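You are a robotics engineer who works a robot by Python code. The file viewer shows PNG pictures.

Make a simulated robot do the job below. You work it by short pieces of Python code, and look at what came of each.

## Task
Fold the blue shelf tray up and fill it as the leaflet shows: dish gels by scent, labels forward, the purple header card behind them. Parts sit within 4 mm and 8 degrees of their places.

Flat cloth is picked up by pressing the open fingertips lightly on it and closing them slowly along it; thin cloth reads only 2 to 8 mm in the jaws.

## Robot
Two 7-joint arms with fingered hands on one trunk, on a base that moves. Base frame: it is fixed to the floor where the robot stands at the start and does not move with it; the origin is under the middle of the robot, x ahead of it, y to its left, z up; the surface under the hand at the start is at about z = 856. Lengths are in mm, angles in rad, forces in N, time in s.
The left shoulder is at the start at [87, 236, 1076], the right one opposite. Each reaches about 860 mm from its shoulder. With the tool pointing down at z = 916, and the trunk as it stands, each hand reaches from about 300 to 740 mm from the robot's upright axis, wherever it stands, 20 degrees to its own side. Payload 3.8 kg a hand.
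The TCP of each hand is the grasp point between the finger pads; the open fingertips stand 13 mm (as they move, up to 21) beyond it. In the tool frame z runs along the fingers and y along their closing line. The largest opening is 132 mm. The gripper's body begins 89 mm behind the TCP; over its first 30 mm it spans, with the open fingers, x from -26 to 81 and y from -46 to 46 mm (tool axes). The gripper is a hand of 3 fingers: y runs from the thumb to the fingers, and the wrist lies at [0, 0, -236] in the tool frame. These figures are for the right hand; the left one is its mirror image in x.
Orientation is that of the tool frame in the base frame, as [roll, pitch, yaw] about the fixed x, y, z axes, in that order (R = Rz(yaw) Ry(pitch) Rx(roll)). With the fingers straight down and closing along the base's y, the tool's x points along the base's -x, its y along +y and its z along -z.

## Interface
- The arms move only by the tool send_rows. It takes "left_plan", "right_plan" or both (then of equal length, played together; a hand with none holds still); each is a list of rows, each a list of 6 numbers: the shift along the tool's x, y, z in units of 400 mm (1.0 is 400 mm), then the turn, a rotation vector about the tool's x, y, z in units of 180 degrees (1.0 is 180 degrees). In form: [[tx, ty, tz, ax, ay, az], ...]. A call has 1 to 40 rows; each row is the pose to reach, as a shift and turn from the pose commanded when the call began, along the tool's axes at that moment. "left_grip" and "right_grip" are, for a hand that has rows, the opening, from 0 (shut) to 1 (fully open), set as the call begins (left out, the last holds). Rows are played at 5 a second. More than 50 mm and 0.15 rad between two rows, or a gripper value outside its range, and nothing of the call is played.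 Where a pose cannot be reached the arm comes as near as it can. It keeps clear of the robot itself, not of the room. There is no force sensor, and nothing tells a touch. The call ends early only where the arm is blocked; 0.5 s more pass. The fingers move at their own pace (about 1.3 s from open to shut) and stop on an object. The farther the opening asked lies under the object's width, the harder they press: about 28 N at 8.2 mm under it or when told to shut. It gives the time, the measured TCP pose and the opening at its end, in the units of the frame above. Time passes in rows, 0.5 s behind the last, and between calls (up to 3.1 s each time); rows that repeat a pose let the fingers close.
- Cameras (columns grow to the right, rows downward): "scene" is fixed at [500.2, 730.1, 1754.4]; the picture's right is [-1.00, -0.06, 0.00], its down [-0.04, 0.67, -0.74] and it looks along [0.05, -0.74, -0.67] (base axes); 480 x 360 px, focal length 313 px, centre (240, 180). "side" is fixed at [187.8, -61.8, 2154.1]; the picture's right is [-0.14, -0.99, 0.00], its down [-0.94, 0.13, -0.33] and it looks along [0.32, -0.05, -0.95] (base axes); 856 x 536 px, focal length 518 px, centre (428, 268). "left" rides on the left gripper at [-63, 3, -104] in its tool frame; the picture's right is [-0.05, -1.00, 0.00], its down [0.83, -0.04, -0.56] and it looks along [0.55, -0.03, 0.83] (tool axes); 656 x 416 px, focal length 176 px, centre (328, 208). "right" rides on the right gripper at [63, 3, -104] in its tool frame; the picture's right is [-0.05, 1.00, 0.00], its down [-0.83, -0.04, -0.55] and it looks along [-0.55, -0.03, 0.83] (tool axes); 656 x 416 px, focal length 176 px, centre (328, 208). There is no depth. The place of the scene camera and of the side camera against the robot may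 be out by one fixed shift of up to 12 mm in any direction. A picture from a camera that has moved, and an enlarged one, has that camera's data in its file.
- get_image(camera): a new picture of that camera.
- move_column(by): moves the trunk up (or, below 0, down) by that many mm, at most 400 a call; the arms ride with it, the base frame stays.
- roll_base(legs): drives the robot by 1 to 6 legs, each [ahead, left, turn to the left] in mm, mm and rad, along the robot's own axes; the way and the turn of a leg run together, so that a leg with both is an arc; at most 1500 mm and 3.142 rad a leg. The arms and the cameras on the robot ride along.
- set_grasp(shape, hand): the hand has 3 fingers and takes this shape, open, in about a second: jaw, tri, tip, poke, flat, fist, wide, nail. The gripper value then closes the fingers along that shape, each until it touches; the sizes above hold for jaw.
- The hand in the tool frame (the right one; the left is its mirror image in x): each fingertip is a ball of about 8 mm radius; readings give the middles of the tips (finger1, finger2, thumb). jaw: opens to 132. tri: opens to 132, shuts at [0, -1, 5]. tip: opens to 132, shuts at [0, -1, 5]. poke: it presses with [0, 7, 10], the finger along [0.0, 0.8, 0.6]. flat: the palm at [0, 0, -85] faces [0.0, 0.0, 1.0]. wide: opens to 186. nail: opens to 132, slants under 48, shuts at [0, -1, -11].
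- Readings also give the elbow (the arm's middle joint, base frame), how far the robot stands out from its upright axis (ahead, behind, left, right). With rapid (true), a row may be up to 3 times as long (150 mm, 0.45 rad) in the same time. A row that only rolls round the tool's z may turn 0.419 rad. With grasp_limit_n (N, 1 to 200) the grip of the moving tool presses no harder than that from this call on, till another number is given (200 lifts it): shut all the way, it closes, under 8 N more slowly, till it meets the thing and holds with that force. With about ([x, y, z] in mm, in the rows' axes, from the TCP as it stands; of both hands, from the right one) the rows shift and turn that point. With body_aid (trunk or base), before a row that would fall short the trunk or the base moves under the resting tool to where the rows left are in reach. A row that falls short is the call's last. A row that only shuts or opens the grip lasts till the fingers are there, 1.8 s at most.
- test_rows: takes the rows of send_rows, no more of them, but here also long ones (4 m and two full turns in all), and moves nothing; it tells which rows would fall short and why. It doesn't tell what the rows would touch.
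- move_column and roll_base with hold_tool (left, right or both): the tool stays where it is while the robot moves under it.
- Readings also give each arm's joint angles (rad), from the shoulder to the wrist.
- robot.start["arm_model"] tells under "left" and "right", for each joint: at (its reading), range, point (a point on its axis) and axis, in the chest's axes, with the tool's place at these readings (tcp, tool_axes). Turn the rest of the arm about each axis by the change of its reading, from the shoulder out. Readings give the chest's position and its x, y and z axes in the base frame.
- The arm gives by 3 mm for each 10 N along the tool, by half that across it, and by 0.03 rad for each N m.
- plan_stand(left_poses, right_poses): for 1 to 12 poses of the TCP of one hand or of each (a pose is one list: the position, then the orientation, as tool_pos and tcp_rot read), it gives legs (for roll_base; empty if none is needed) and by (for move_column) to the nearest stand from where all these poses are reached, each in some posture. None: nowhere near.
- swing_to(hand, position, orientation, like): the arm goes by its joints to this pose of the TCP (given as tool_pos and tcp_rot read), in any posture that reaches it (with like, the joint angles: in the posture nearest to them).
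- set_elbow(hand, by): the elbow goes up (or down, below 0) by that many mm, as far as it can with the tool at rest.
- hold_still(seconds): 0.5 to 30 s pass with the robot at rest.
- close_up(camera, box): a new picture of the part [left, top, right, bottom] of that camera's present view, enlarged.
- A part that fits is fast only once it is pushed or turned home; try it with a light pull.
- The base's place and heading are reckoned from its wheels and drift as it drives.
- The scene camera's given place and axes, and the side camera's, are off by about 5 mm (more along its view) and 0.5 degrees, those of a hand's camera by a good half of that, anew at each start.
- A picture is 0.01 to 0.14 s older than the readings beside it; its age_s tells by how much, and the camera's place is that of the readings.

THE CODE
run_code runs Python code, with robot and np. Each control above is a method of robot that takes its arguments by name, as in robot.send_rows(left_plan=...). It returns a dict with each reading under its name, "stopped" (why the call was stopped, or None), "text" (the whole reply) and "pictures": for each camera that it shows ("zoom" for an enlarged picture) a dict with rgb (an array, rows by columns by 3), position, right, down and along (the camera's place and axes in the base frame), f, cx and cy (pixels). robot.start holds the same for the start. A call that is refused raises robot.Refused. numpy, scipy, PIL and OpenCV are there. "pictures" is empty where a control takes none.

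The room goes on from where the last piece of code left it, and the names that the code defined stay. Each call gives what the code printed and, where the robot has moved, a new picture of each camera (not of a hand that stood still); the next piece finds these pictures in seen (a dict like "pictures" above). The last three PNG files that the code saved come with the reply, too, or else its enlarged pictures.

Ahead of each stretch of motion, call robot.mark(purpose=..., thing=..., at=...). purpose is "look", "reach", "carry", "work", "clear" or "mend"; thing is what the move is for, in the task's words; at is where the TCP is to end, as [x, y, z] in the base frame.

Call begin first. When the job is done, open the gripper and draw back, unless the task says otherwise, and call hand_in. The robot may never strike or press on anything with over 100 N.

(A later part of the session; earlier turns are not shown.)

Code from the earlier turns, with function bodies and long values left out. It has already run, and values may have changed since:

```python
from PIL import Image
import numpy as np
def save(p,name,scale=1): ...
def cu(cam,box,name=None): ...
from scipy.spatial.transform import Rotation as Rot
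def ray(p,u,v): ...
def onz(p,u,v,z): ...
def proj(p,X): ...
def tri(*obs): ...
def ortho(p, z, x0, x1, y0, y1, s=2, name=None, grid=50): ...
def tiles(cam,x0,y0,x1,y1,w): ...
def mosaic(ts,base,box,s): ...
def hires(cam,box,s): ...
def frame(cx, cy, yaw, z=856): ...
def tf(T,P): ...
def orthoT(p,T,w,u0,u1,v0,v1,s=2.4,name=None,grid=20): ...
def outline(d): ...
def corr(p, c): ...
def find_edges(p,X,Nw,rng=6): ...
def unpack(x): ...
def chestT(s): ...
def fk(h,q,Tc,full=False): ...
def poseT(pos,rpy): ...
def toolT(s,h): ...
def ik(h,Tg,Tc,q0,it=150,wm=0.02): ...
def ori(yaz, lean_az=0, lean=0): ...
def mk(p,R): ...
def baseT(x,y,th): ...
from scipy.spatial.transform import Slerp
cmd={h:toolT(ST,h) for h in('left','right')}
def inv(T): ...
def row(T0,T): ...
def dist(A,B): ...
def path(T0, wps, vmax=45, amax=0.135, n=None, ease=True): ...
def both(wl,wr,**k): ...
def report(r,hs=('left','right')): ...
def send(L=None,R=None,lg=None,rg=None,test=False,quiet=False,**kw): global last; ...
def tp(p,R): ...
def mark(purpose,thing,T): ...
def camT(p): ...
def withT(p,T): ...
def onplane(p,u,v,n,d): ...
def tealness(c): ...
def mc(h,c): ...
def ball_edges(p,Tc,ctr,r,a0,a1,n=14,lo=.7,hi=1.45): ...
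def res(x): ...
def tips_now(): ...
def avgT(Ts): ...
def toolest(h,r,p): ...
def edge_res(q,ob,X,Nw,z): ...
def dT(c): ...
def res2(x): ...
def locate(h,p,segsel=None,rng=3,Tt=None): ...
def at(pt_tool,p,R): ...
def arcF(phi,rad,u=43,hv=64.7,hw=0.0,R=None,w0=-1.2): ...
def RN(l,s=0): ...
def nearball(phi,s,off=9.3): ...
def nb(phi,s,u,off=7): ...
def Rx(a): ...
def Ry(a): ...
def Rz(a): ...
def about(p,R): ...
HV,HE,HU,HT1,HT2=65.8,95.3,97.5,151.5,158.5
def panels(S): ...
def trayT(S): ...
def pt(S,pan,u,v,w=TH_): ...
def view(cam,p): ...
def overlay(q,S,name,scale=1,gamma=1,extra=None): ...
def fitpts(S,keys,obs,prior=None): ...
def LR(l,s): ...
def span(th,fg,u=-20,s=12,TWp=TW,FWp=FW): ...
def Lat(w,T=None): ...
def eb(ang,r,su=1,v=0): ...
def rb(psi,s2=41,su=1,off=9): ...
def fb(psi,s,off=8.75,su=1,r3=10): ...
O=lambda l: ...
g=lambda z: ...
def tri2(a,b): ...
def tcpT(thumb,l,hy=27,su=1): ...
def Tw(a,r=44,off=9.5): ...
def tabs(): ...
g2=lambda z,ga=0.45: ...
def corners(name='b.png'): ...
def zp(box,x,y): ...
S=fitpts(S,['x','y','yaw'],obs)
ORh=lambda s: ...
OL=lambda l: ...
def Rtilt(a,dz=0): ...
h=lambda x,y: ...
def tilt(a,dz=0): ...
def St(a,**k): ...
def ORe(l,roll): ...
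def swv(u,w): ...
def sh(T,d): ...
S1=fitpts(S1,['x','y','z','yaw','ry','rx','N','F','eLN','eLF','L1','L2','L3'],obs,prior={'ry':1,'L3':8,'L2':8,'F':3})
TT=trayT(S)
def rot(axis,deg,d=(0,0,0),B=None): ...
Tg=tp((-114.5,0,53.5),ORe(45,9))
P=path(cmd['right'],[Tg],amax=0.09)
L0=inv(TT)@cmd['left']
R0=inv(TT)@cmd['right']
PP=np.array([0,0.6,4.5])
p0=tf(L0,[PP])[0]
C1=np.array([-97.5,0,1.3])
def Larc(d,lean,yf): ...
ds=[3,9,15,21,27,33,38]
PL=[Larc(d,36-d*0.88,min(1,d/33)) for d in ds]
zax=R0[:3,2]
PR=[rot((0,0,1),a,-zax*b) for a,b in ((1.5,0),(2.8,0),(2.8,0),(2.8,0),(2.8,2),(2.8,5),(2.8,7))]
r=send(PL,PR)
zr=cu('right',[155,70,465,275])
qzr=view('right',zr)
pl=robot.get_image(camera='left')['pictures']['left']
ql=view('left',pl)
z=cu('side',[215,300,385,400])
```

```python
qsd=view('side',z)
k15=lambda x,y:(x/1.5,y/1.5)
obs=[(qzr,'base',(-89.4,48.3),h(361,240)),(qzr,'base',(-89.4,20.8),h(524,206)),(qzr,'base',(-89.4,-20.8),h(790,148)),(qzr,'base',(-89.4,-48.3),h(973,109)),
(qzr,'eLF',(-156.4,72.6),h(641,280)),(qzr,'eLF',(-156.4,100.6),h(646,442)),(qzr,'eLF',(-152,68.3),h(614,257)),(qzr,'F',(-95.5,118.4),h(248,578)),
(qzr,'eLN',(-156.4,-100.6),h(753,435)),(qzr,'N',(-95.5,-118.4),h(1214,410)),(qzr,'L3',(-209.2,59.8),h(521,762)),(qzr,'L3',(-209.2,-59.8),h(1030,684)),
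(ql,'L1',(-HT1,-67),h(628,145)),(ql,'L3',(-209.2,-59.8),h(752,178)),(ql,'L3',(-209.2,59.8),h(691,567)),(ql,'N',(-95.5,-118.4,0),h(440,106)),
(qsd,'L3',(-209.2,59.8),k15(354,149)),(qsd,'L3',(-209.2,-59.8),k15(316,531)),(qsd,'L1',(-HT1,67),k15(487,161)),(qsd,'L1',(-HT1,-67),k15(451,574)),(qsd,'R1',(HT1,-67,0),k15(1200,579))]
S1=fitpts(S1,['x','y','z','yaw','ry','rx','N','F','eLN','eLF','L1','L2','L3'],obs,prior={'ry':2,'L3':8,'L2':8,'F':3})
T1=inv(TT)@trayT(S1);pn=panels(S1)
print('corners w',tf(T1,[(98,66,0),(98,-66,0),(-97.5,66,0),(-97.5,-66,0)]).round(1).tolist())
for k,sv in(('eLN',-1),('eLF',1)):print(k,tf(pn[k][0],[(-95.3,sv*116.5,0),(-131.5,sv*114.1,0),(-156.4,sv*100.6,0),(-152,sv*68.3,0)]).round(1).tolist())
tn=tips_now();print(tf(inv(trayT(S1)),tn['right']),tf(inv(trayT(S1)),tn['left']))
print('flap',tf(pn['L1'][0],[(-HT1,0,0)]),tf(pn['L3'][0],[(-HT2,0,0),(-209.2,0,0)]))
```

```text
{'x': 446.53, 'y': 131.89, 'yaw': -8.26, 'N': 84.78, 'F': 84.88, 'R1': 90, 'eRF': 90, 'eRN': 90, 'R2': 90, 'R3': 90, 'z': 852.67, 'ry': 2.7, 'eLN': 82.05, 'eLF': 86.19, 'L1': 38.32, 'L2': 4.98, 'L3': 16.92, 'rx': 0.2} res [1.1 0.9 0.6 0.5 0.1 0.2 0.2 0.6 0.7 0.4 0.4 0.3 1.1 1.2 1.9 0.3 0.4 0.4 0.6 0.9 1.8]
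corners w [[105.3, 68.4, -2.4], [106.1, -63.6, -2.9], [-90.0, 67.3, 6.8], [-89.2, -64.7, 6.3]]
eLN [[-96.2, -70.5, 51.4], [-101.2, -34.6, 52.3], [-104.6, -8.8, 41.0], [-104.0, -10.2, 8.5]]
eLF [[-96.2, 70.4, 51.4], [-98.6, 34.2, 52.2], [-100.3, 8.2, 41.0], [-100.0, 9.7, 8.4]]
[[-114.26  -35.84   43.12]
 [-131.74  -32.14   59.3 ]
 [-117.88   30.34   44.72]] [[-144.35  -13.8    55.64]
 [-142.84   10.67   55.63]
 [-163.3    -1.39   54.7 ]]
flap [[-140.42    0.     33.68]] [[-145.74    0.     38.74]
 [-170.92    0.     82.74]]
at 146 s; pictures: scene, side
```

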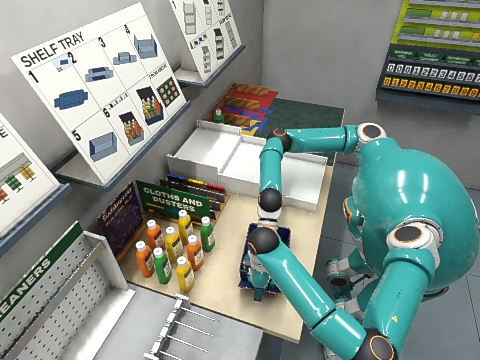

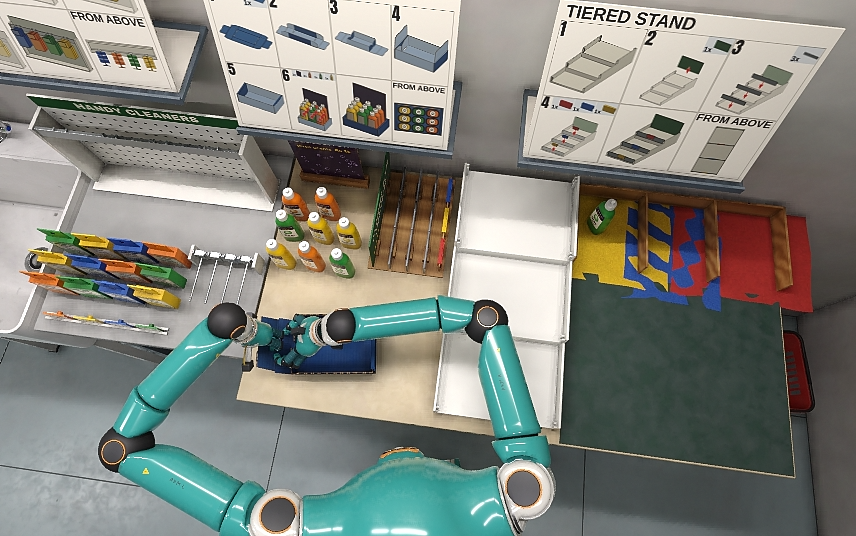

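```python
R1_=inv(TT)@cmd['right']
wr=[TT@mk((1,0,11),np.eye(3))@R1_,TT@mk((6,0,24),np.eye(3))@R1_,tp((-62,1,80),ORe(36,6)),tp((-5,1,50),ORe(21,2)),tp((20,1,26),ORe(14,0))]
PR=wr[:2]+path(wr[1],wr[2:],vmax=42,amax=0.14)+[tp((21,1,16),ORe(14,0)),tp((21,1,11),ORe(14,0))]
PL=[Larc(d,l,1) for d,l in ((42,2.6),(47,2.6),(51,2.6),(53,1))]
PL+=[PL[-1]]*(len(PR)-len(PL))
for a,b in zip(PL,PR):
    A=inv(TT)@a;B=inv(TT)@b
    la=tf(A,[(-12,10,4.5),(-12,25,-15),(-12,42,-48),(12,10,4.5),(12,25,-15),(12,42,-48),(0,35,-89),(0,35,-119)]);rb_=tf(B,[(-12,38,5),(-12,48,-15),(-12,57,-48),(0,-38,5),(0,-48,-15),(0,-57,-48),(-16,0,-89),(-30,0,-119)])
    D=np.linalg.norm(la[:,None]-rb_[None],axis=2)
    print(A[:3,3].round(0),B[:3,3].round(0),'min',D.min().round(1),np.unravel_index(D.argmin(),D.shape),tf(B,[(12,38,5),(81,0,-89)]).round(0).tolist())
r=send(PL,PR,test=True)
```

```text
[-139.   -1.   73.] [-107.   -1.   69.] min 26.9 (np.int64(1), np.int64(0)) [[-104.0, -40.0, 62.0], [13.0, -7.0, 76.0]]
[-133.   -1.   76.] [-102.   -1.   82.] min 25.1 (np.int64(1), np.int64(0)) [[-99.0, -40.0, 75.0], [18.0, -7.0, 89.0]]
[-128.   -1.   78.] [-82.   0.  82.] min 24.8 (np.int64(1), np.int64(0)) [[-79.0, -39.0, 74.0], [37.0, -7.0, 97.0]]
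[-126.   -1.   79.] [-50.   1.  77.] min 44.4 (np.int64(1), np.int64(0)) [[-45.0, -38.0, 68.0], [66.0, -6.0, 108.0]]
[-126.   -1.   79.] [-20.   1.  61.] min 76.9 (np.int64(1), np.int64(0)) [[-13.0, -38.0, 52.0], [91.0, -3.0, 107.0]]
[-126.   -1.   79.] [ 8.  1. 39.] min 104.1 (np.int64(5), np.int64(6)) [[17.0, -37.0, 31.0], [112.0, -0.0, 100.0]]
[-126.   -1.   79.] [20.  1. 26.] min 106.6 (np.int64(5), np.int64(7)) [[30.0, -37.0, 18.0], [120.0, 1.0, 93.0]]
[-126.   -1.   79.] [21.  1. 16.] min 106.1 (np.int64(5), np.int64(7)) [[31.0, -37.0, 8.0], [121.0, 1.0, 83.0]]
[-126.   -1.   79.] [21.  1. 11.] min 105.7 (np.int64(5), np.int64(7)) [[31.0, -37.0, 3.0], [121.0, 1.0, 78.0]]
every row is in reach
left fingertips at the last pose, as now bent (base frame): [[450.0, 256.0, 924.0], [474.0, 251.0, 924.0], [465.0, 273.0, 925.0]]
right fingertips at the last pose, as now bent (base frame): [[410.0, 113.0, 854.0], [414.0, 136.0, 860.0], [476.0, 114.0, 858.0]]
at 146 s; pictures: scene, side
```

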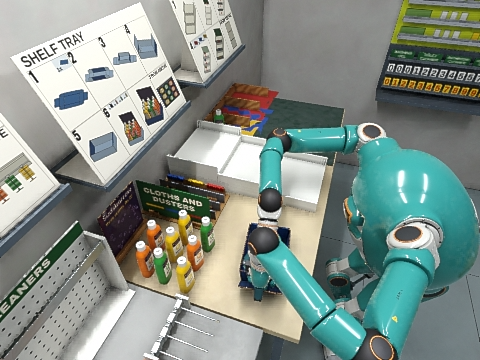

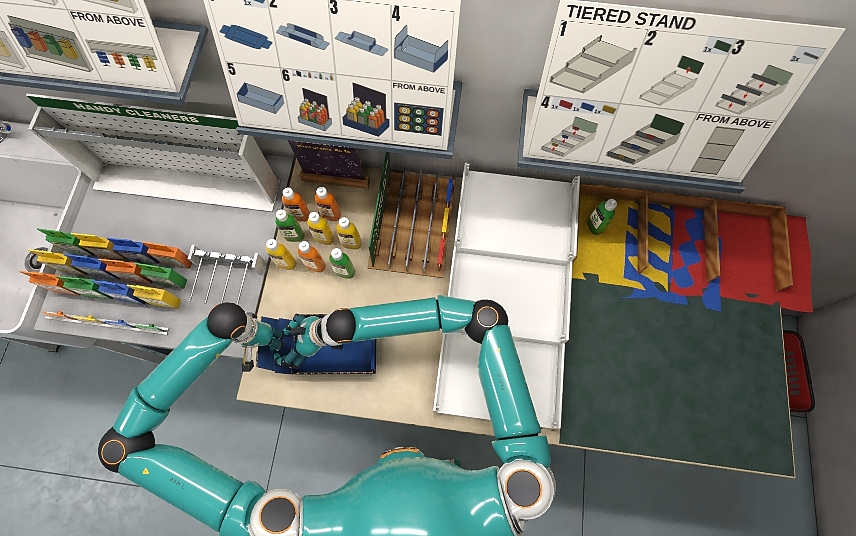

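```python
PRa=[wr[0],wr[1],TT@mk((9,0,28),np.eye(3))@R1_];PLa=[Larc(d,l,1) for d,l in ((43,2.6),(49,2.6),(53,1.5))]
r=send(PLa,PRa,rg=60/186)
S2=dict(S1);S2.update(L1=54,L2=4,L3=12,z=850.7,ry=0)
pr=robot.get_image(camera='right')['pictures']['right'];qr=view('right',pr);overlay(qr,S2,'a.png',scale=2,gamma=0.55)
z=cu('side',[215,300,385,400]);overlay(view('side',z),S2,'b.png',scale=1.5)
```

```text
left tray pos [-124.7   -1.2   77.2] meas-cmd [ 0.9 -0.3 -2.1] rot err [ 0.3 -0.3 -0.1] gap 3.9 tips [[-11.8, 10.2, 5.0], [12.0, 11.2, 5.1], [-0.4, -8.8, 4.5]] q [ 1.62  1.42 -0.84  1.98 -1.4   1.73  2.4 ]
right tray pos [-99.   -0.7  85.5] meas-cmd [-0.5 -0.2 -0.9] rot err [ 0.1 -0.3  0.3] gap 59.7 tips [[12.5, 36.7, 6.4], [-12.4, 38.8, 4.6], [0.1, -39.0, 4.4]] q [ 2.02  0.5  -1.28  1.62  1.51 -0.82 -1.3 ]
t 147.3 stopped None chest [39.8, -0.5, 1079.6]
at 147 s; pictures: scene, right, left, side, a.png, b.png
```

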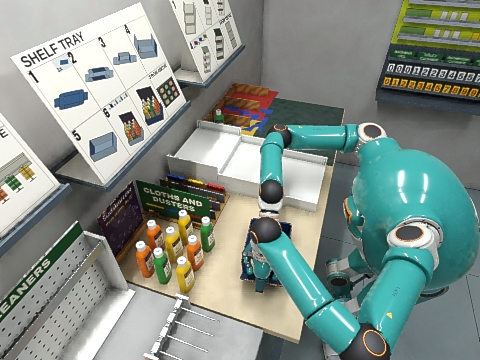

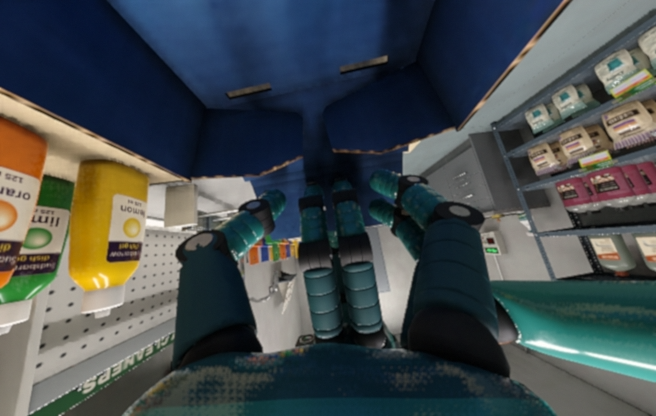

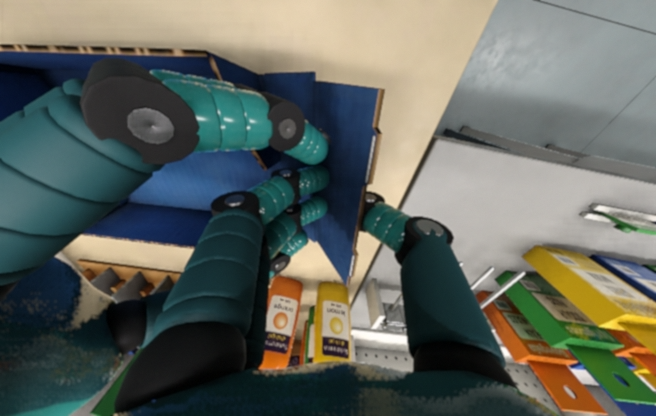

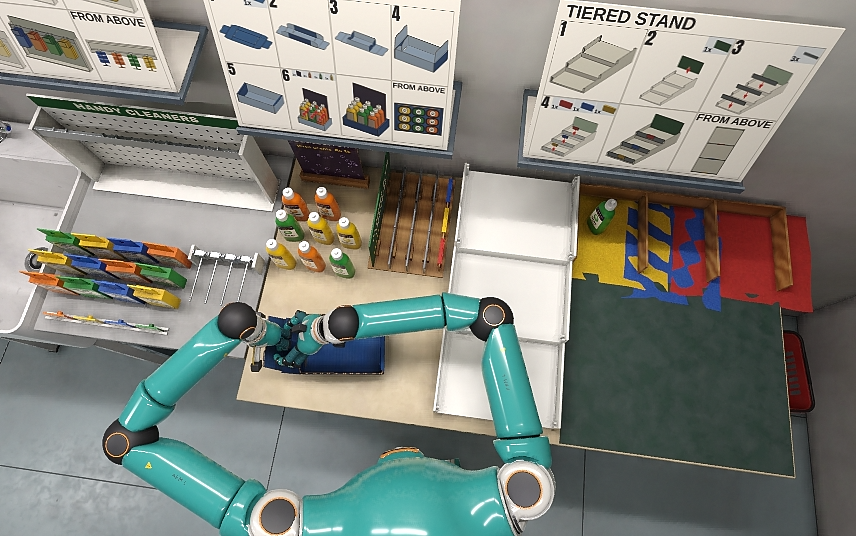

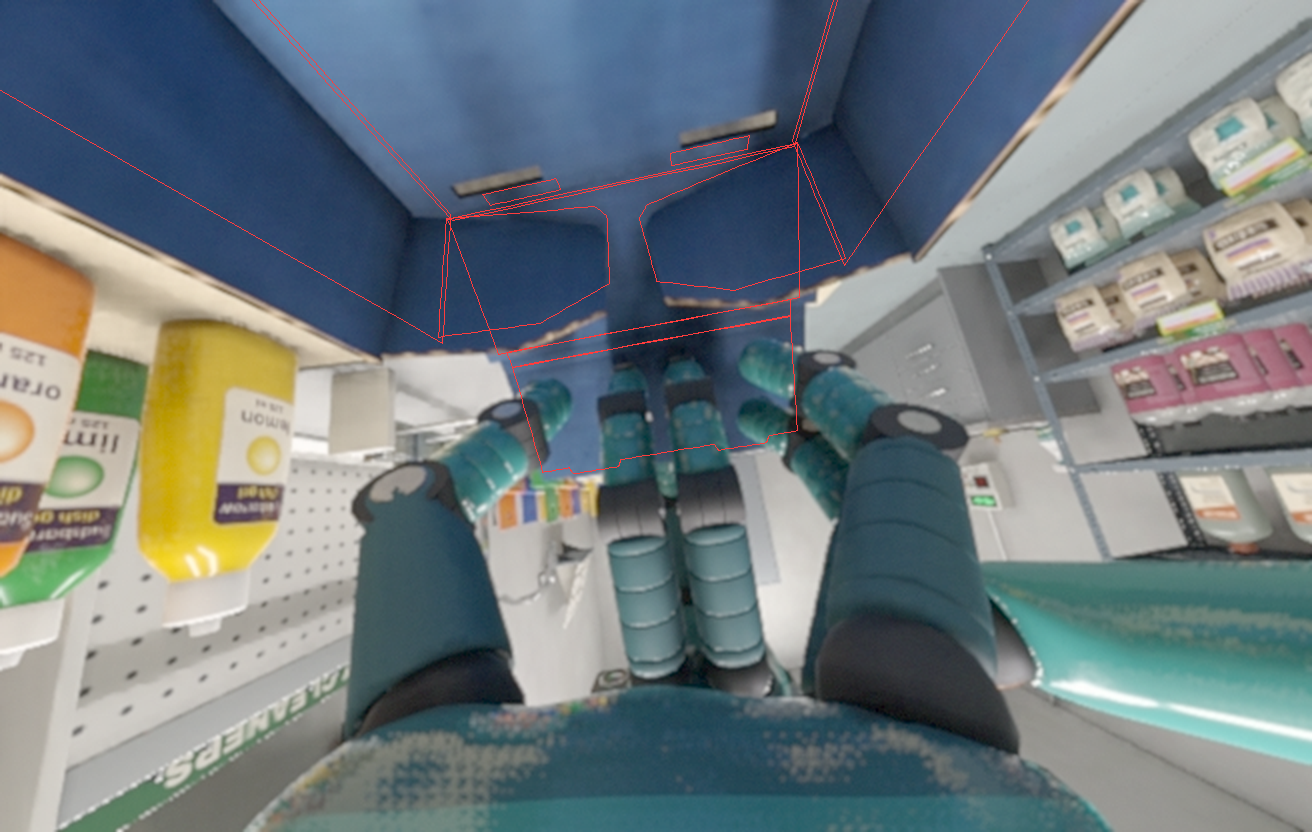

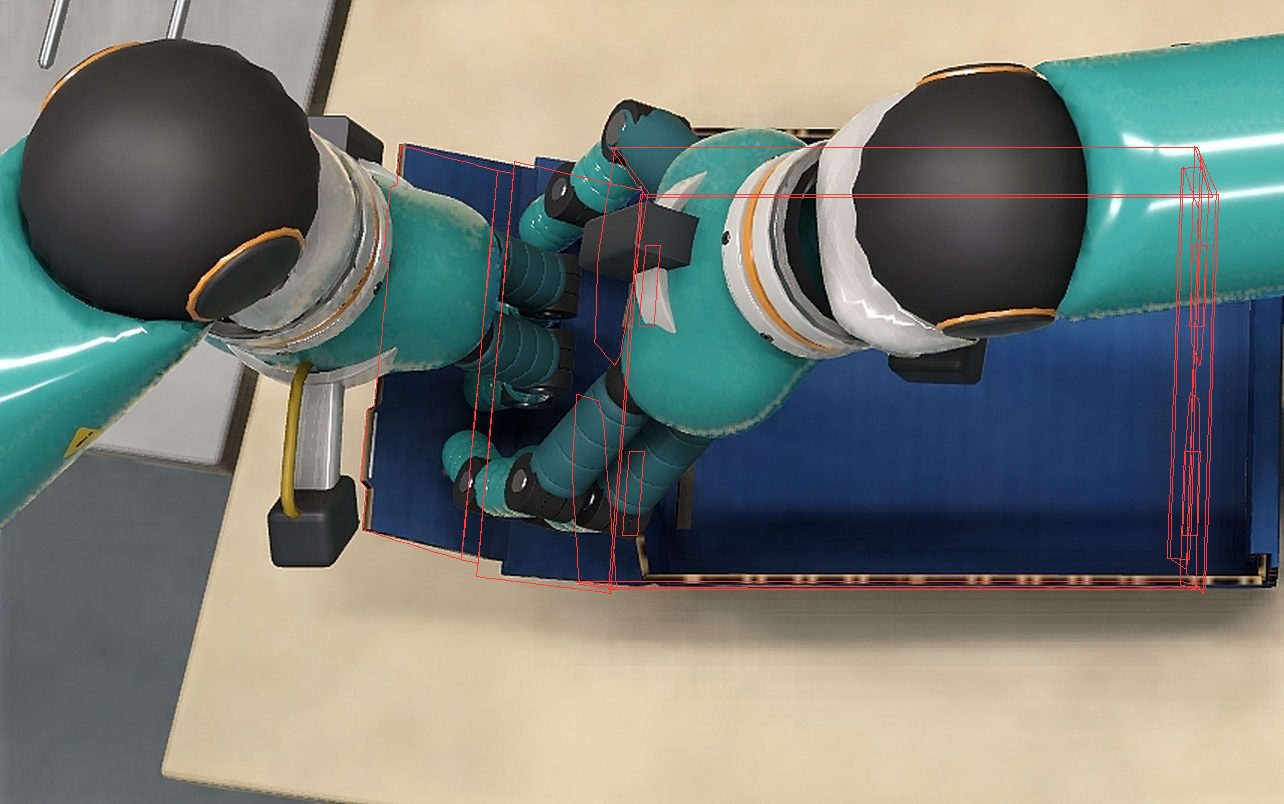

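```python
qsd=view('side',z)
pl=robot.get_image(camera='left')['pictures']['left'];ql=view('left',pl)
zr=cu('right',[175,35,475,250]);qzr=view('right',zr);Image.fromarray(g2(zr,.45)).resize((1312,832),Image.LANCZOS).save('a.png')
Image.fromarray(g2(pl,.6)).resize((1312,832),Image.LANCZOS).save('c.png')
```

```text
at 147 s; pictures: a.png, c.png
```

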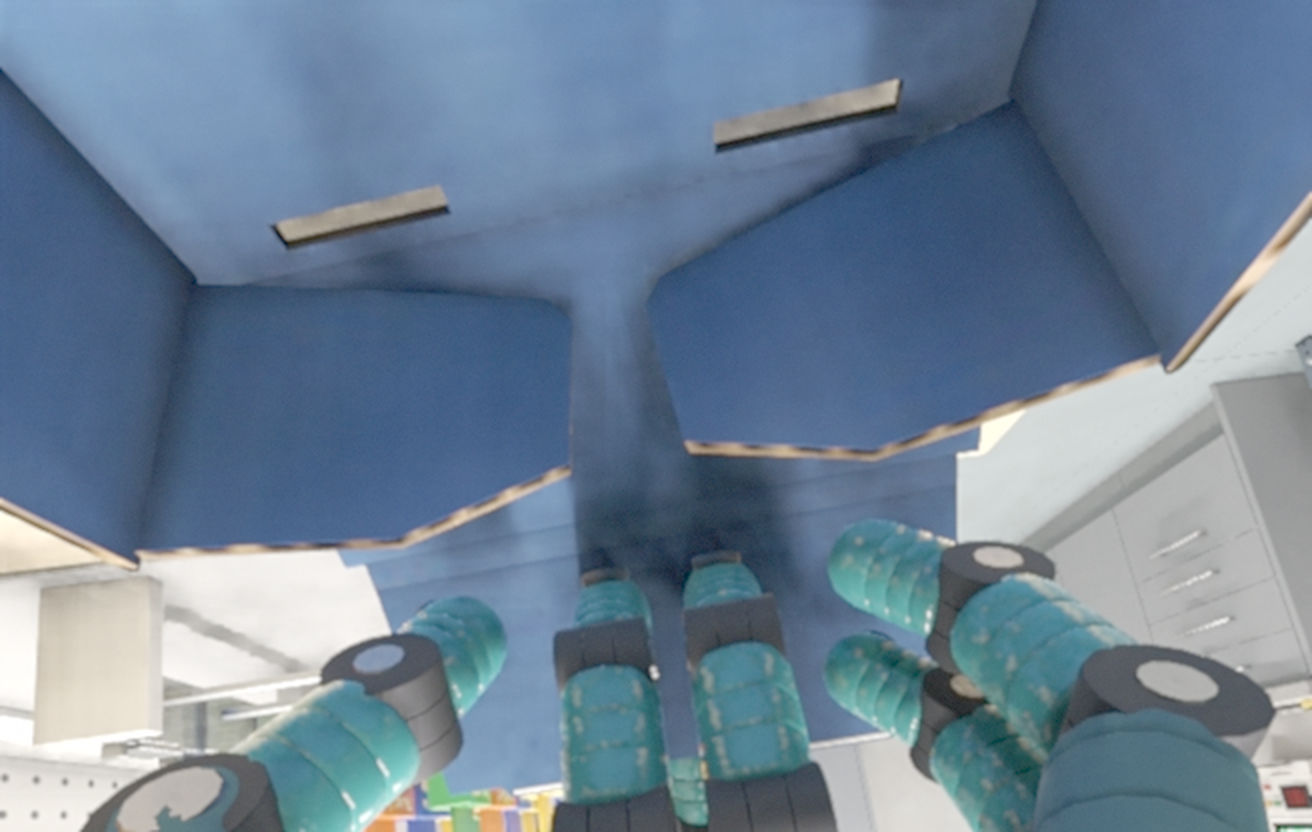

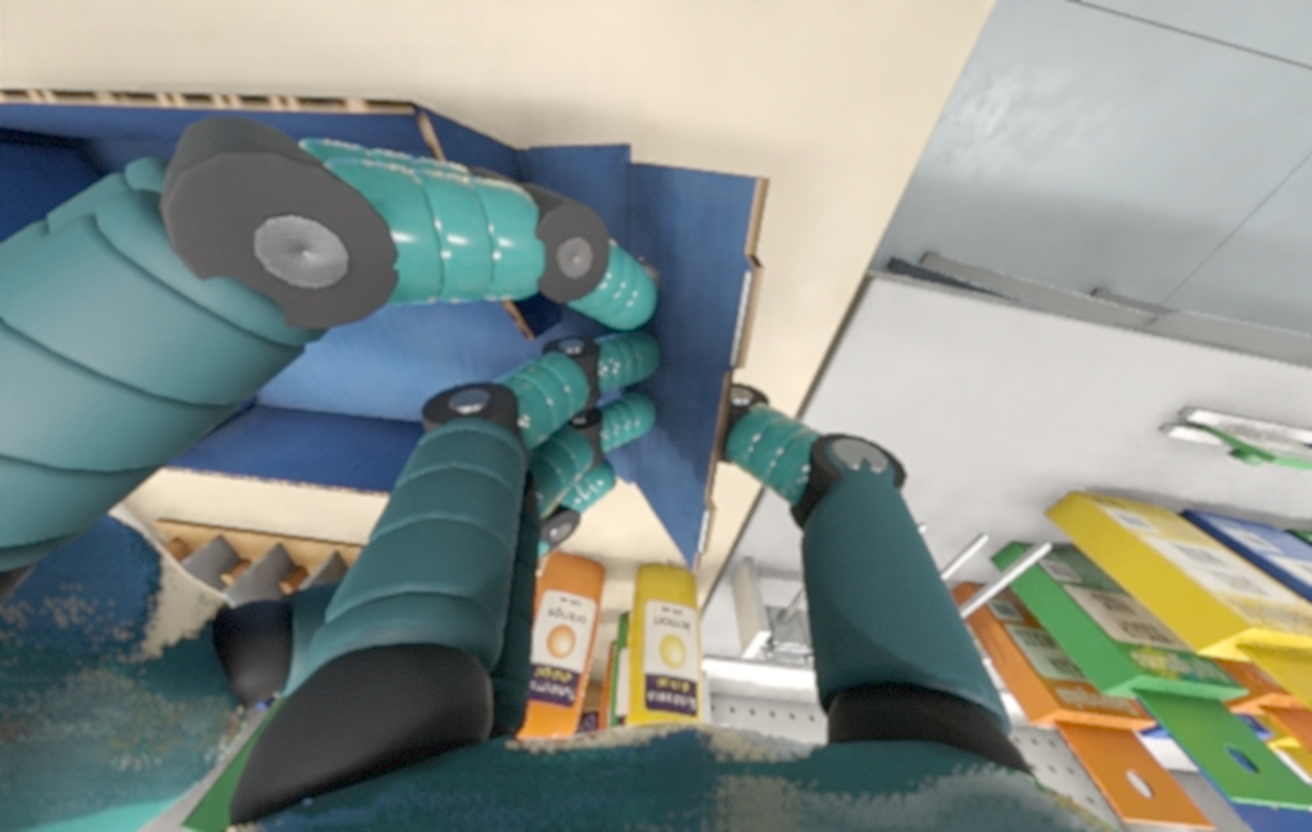

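```python
import inspect
ql=robot.get_image(camera='left'); qr=robot.get_image(camera='right')
print(ql['pictures'].keys())
ql=ql['pictures']['left']; qr=qr['pictures']['right']
save(ql,'a.png',2); save(qr,'b.png',2)
qs=cu('side',[310,170,430,290],'c.png') 
print(type(qs))
```

```text
dict_keys(['left'])
<class 'dict'>
at 147 s; pictures: a.png, b.png, c.png
```

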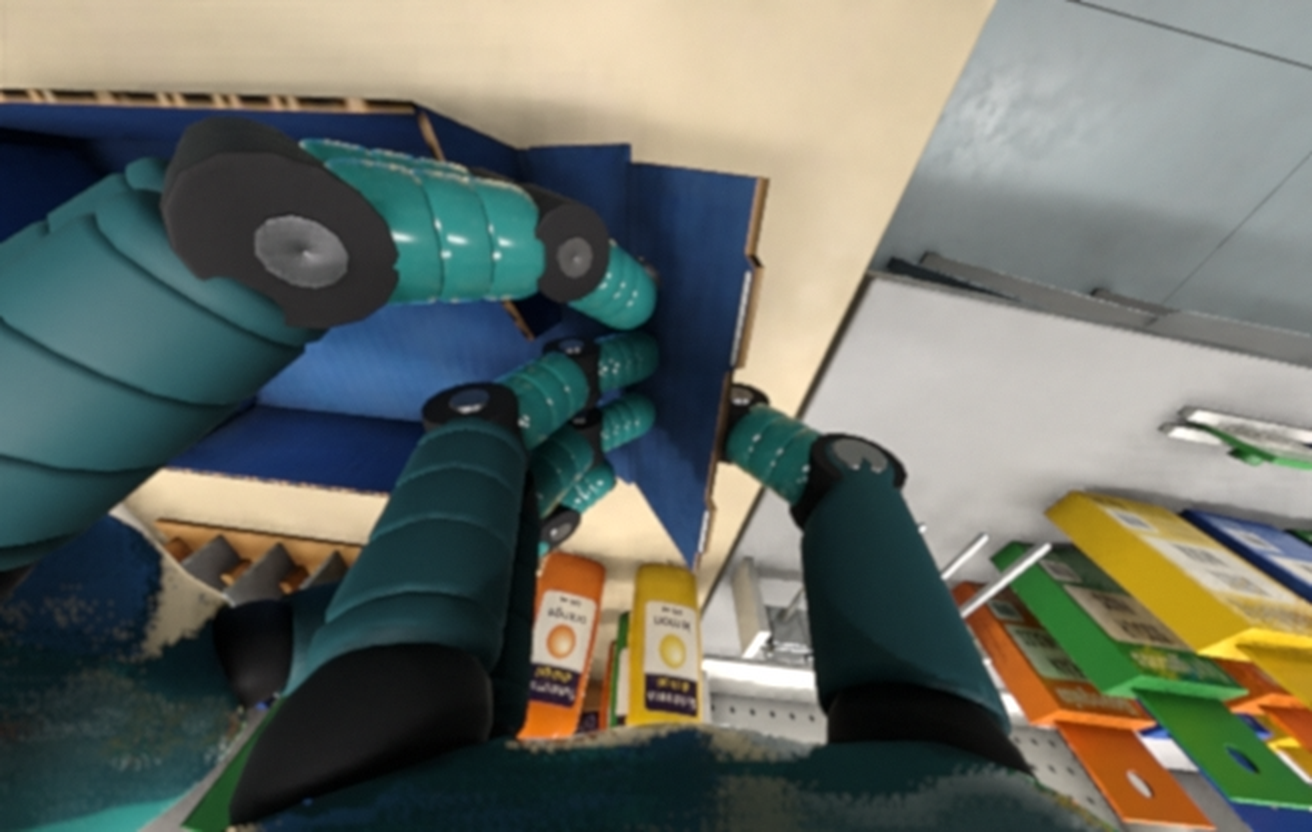

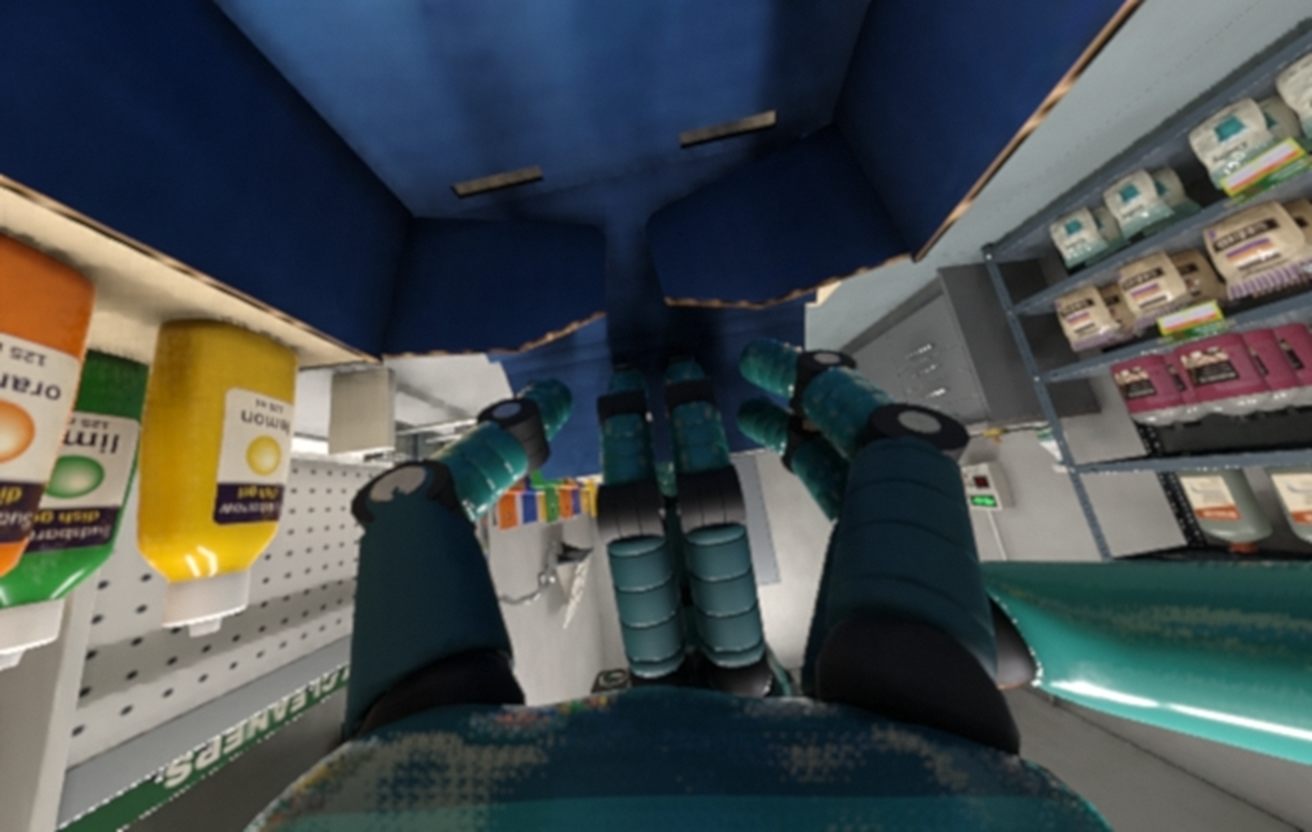

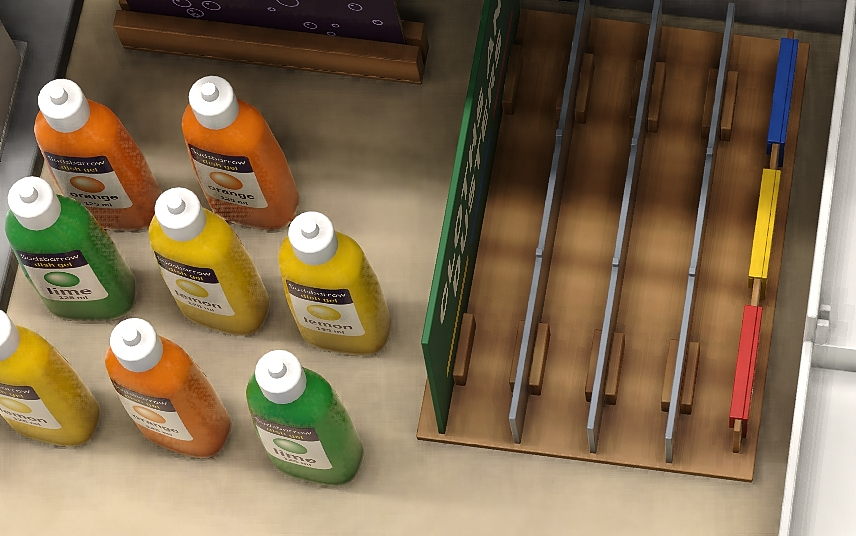

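```python
full=robot.get_image(camera='side')['pictures']['side']
print(proj(view('side',full),np.array([445,140,851.])))
qs=cu('side',[280,270,440,400],'c.png')
sc=robot.get_image(camera='scene')['pictures']['scene']
print(proj(view('scene',sc),np.array([445,140,851.])))
qc=cu('scene',[220,110,340,200],'b.png')
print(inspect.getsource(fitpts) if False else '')
S2=dict(S); S2.update(x=S['x']+19*np.sin(np.radians(S['yaw'])), y=S['y']-19*np.cos(np.radians(S['yaw'])))
print(TT)
print(S2)
```

```text
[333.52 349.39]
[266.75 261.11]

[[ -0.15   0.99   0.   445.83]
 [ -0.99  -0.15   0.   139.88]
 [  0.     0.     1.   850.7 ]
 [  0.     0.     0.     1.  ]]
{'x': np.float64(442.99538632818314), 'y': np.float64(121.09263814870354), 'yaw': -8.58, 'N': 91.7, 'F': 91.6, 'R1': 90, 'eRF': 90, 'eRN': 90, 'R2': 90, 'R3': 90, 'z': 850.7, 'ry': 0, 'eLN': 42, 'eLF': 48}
at 147 s; pictures: c.png, b.png
```

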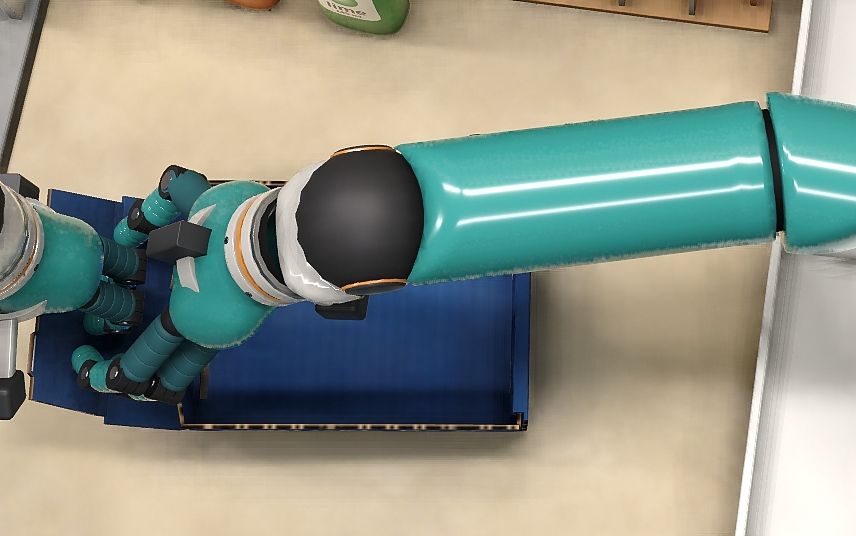

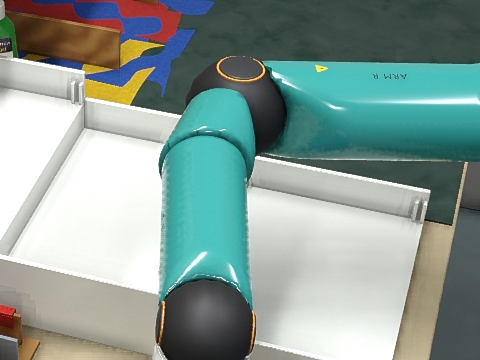

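```python
P=panels(S2)
print(type(P))
for k,v in P.items():
    print(k, type(v), (v[0].round(1), np.array(v[1]).round(1)) if isinstance(v,tuple) else v)
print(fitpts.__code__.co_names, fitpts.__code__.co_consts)
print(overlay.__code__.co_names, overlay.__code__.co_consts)
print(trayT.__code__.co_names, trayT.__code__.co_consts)
print(qs.keys())
```

```text
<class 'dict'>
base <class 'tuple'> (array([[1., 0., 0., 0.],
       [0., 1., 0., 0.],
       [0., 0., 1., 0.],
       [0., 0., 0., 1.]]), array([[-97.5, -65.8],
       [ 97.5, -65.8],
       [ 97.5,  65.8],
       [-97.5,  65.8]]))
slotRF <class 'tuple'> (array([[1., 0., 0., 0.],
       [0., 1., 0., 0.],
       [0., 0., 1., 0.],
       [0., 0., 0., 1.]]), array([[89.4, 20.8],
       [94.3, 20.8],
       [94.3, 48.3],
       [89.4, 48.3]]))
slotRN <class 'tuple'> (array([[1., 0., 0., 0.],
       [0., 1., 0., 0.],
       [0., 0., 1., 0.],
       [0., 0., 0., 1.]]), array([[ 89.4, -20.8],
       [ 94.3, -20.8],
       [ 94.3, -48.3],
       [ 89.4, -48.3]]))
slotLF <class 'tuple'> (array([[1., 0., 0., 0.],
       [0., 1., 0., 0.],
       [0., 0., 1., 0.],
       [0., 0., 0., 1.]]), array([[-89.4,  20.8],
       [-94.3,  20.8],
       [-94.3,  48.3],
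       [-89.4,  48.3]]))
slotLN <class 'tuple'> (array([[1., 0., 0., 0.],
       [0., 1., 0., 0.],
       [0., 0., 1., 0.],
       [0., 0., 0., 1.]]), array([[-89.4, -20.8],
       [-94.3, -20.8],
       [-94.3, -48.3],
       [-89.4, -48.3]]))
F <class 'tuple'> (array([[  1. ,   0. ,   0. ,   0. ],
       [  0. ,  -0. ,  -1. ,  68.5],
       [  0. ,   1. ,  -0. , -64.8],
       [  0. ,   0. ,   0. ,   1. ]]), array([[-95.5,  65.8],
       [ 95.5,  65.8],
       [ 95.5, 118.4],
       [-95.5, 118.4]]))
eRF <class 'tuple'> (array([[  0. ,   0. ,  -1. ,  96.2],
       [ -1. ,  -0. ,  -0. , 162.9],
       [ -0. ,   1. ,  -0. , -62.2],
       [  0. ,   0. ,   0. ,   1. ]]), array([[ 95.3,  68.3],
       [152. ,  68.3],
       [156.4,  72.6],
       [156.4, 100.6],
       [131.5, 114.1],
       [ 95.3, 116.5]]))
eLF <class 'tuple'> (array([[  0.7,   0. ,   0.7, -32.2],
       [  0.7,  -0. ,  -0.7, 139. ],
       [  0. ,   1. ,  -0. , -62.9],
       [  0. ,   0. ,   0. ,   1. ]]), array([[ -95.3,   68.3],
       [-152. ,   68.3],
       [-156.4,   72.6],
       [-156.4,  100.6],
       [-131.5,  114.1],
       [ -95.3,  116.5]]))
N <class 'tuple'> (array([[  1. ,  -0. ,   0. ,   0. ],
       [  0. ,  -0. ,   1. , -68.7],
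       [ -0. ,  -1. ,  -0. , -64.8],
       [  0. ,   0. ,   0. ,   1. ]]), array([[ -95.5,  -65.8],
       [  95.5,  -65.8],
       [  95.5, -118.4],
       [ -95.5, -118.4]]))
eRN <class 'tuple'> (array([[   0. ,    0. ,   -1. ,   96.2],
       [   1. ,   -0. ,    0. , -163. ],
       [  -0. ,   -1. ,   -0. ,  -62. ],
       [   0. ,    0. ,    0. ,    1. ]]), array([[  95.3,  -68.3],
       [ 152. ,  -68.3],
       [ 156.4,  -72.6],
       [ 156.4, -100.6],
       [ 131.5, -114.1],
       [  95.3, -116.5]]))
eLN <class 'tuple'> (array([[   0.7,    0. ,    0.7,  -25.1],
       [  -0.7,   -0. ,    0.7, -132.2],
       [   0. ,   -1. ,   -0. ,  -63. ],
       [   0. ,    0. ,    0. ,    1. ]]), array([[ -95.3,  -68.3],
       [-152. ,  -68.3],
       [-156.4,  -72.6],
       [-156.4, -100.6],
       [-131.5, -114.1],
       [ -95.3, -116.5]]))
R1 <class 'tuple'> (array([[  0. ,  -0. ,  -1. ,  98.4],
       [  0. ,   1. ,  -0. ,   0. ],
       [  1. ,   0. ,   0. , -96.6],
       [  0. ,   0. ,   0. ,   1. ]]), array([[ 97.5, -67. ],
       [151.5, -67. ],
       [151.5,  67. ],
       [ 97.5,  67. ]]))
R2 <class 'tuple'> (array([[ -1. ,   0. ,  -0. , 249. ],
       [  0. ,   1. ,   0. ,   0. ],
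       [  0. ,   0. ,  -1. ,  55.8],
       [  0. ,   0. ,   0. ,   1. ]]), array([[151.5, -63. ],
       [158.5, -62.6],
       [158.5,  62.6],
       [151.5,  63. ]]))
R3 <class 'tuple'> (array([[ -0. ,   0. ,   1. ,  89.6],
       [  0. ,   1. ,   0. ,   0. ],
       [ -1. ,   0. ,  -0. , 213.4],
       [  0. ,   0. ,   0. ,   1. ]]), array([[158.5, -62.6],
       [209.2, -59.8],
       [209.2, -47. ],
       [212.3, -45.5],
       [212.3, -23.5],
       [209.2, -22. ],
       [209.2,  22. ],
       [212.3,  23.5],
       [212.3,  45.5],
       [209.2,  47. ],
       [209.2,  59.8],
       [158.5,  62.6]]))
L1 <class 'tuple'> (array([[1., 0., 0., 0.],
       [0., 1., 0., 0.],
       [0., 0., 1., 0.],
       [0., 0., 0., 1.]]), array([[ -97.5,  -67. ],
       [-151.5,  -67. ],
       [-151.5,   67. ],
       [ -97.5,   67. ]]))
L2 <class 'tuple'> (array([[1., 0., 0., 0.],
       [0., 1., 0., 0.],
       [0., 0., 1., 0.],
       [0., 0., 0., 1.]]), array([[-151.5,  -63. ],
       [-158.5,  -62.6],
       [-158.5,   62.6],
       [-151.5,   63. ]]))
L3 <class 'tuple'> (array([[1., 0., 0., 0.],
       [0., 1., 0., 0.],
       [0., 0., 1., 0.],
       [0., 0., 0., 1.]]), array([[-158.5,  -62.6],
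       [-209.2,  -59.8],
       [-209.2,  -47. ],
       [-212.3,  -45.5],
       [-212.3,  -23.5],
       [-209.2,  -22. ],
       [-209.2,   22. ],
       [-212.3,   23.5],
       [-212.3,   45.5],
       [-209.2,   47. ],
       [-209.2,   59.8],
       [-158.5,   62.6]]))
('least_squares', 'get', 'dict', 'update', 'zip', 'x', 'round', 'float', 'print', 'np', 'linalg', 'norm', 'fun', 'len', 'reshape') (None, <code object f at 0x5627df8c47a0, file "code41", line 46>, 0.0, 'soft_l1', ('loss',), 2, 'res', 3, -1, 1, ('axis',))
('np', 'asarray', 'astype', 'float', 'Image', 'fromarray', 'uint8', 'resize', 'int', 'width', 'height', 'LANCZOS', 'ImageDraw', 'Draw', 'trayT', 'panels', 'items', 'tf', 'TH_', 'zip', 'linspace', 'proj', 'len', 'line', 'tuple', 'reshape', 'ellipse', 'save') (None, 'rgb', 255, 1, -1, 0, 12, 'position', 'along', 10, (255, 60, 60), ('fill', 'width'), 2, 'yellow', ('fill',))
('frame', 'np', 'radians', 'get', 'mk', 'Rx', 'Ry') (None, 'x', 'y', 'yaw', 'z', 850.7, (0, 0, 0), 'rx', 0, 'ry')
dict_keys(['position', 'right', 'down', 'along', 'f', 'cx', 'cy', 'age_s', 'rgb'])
at 147 s; pictures: none, as the robot has not moved
```

```python
VR=view('right',qr); VL=view('left',ql); VS=view('side',qs)
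S2.update(L1=38,L2=5,L3=17,eLN=76,eLF=76,ry=4,N=87,F=87)
obs=[(VR,'base',(-89.4,48.3),h(451,186)),(VR,'base',(-89.4,20.8),h(538,167)),(VR,'base',(-89.4,-20.8),h(679,134)),(VR,'base',(-89.4,-48.3),h(774,111)),
(VR,'F',(-95.5,118.4),h(381,361)),(VR,'N',(-95.5,-118.4),h(917,259)),
(VS,'N',(95.5,-118.4),(524,428)),(VS,'N',(-95.5,-118.4),(183,428)),
(VS,'L1',(-151.5,-67),(104,421)),(VS,'L3',(-209.2,-59.8),(31,400)),(VS,'L3',(-209.2,59.8),(49,190)),
(VL,'L1',(-151.5,-67),h(628,145)),(VL,'L3',(-209.2,-59.8),h(762,179)),(VL,'N',(-95.5,-118.4),h(417,106)),(VL,'L3',(-209.2,59.8),h(697,568)),
(VR,'eLN',(-156.4,-100.6),h(667,300)),(VR,'eLF',(-156.4,100.6),h(605,315))]
S3=fitpts(S2,['x','y','yaw','z','ry','N','F','L1','L2','L3','eLN','eLF'],obs)
print(S3)
overlay(VR,S3,'a.png',2,0.6); overlay(VL,S3,'b.png',2,0.6); overlay(VS,S3,'c.png',1,0.7)
```

```text
{'x': 444.37, 'y': 113.11, 'yaw': -7.58, 'N': 82.86, 'F': 85.27, 'R1': 90, 'eRF': 90, 'eRN': 90, 'R2': 90, 'R3': 90, 'z': 856.23, 'ry': 6.87, 'eLN': 78.16, 'eLF': 73.54, 'L1': 32.91, 'L2': -14.0, 'L3': 37.67} res [0.6 0.3 0.6 0.2 0.3 0.4 1.7 0.2 2.2 0.5 0.4 0.1 0.2 0.7 0.3 0.3 0.3]
{'x': 444.37, 'y': 113.11, 'yaw': -7.58, 'N': 82.86, 'F': 85.27, 'R1': 90, 'eRF': 90, 'eRN': 90, 'R2': 90, 'R3': 90, 'z': 856.23, 'ry': 6.87, 'eLN': 78.16, 'eLF': 73.54, 'L1': 32.91, 'L2': -14.0, 'L3': 37.67}
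at 147 s; pictures: a.png, b.png, c.png
```

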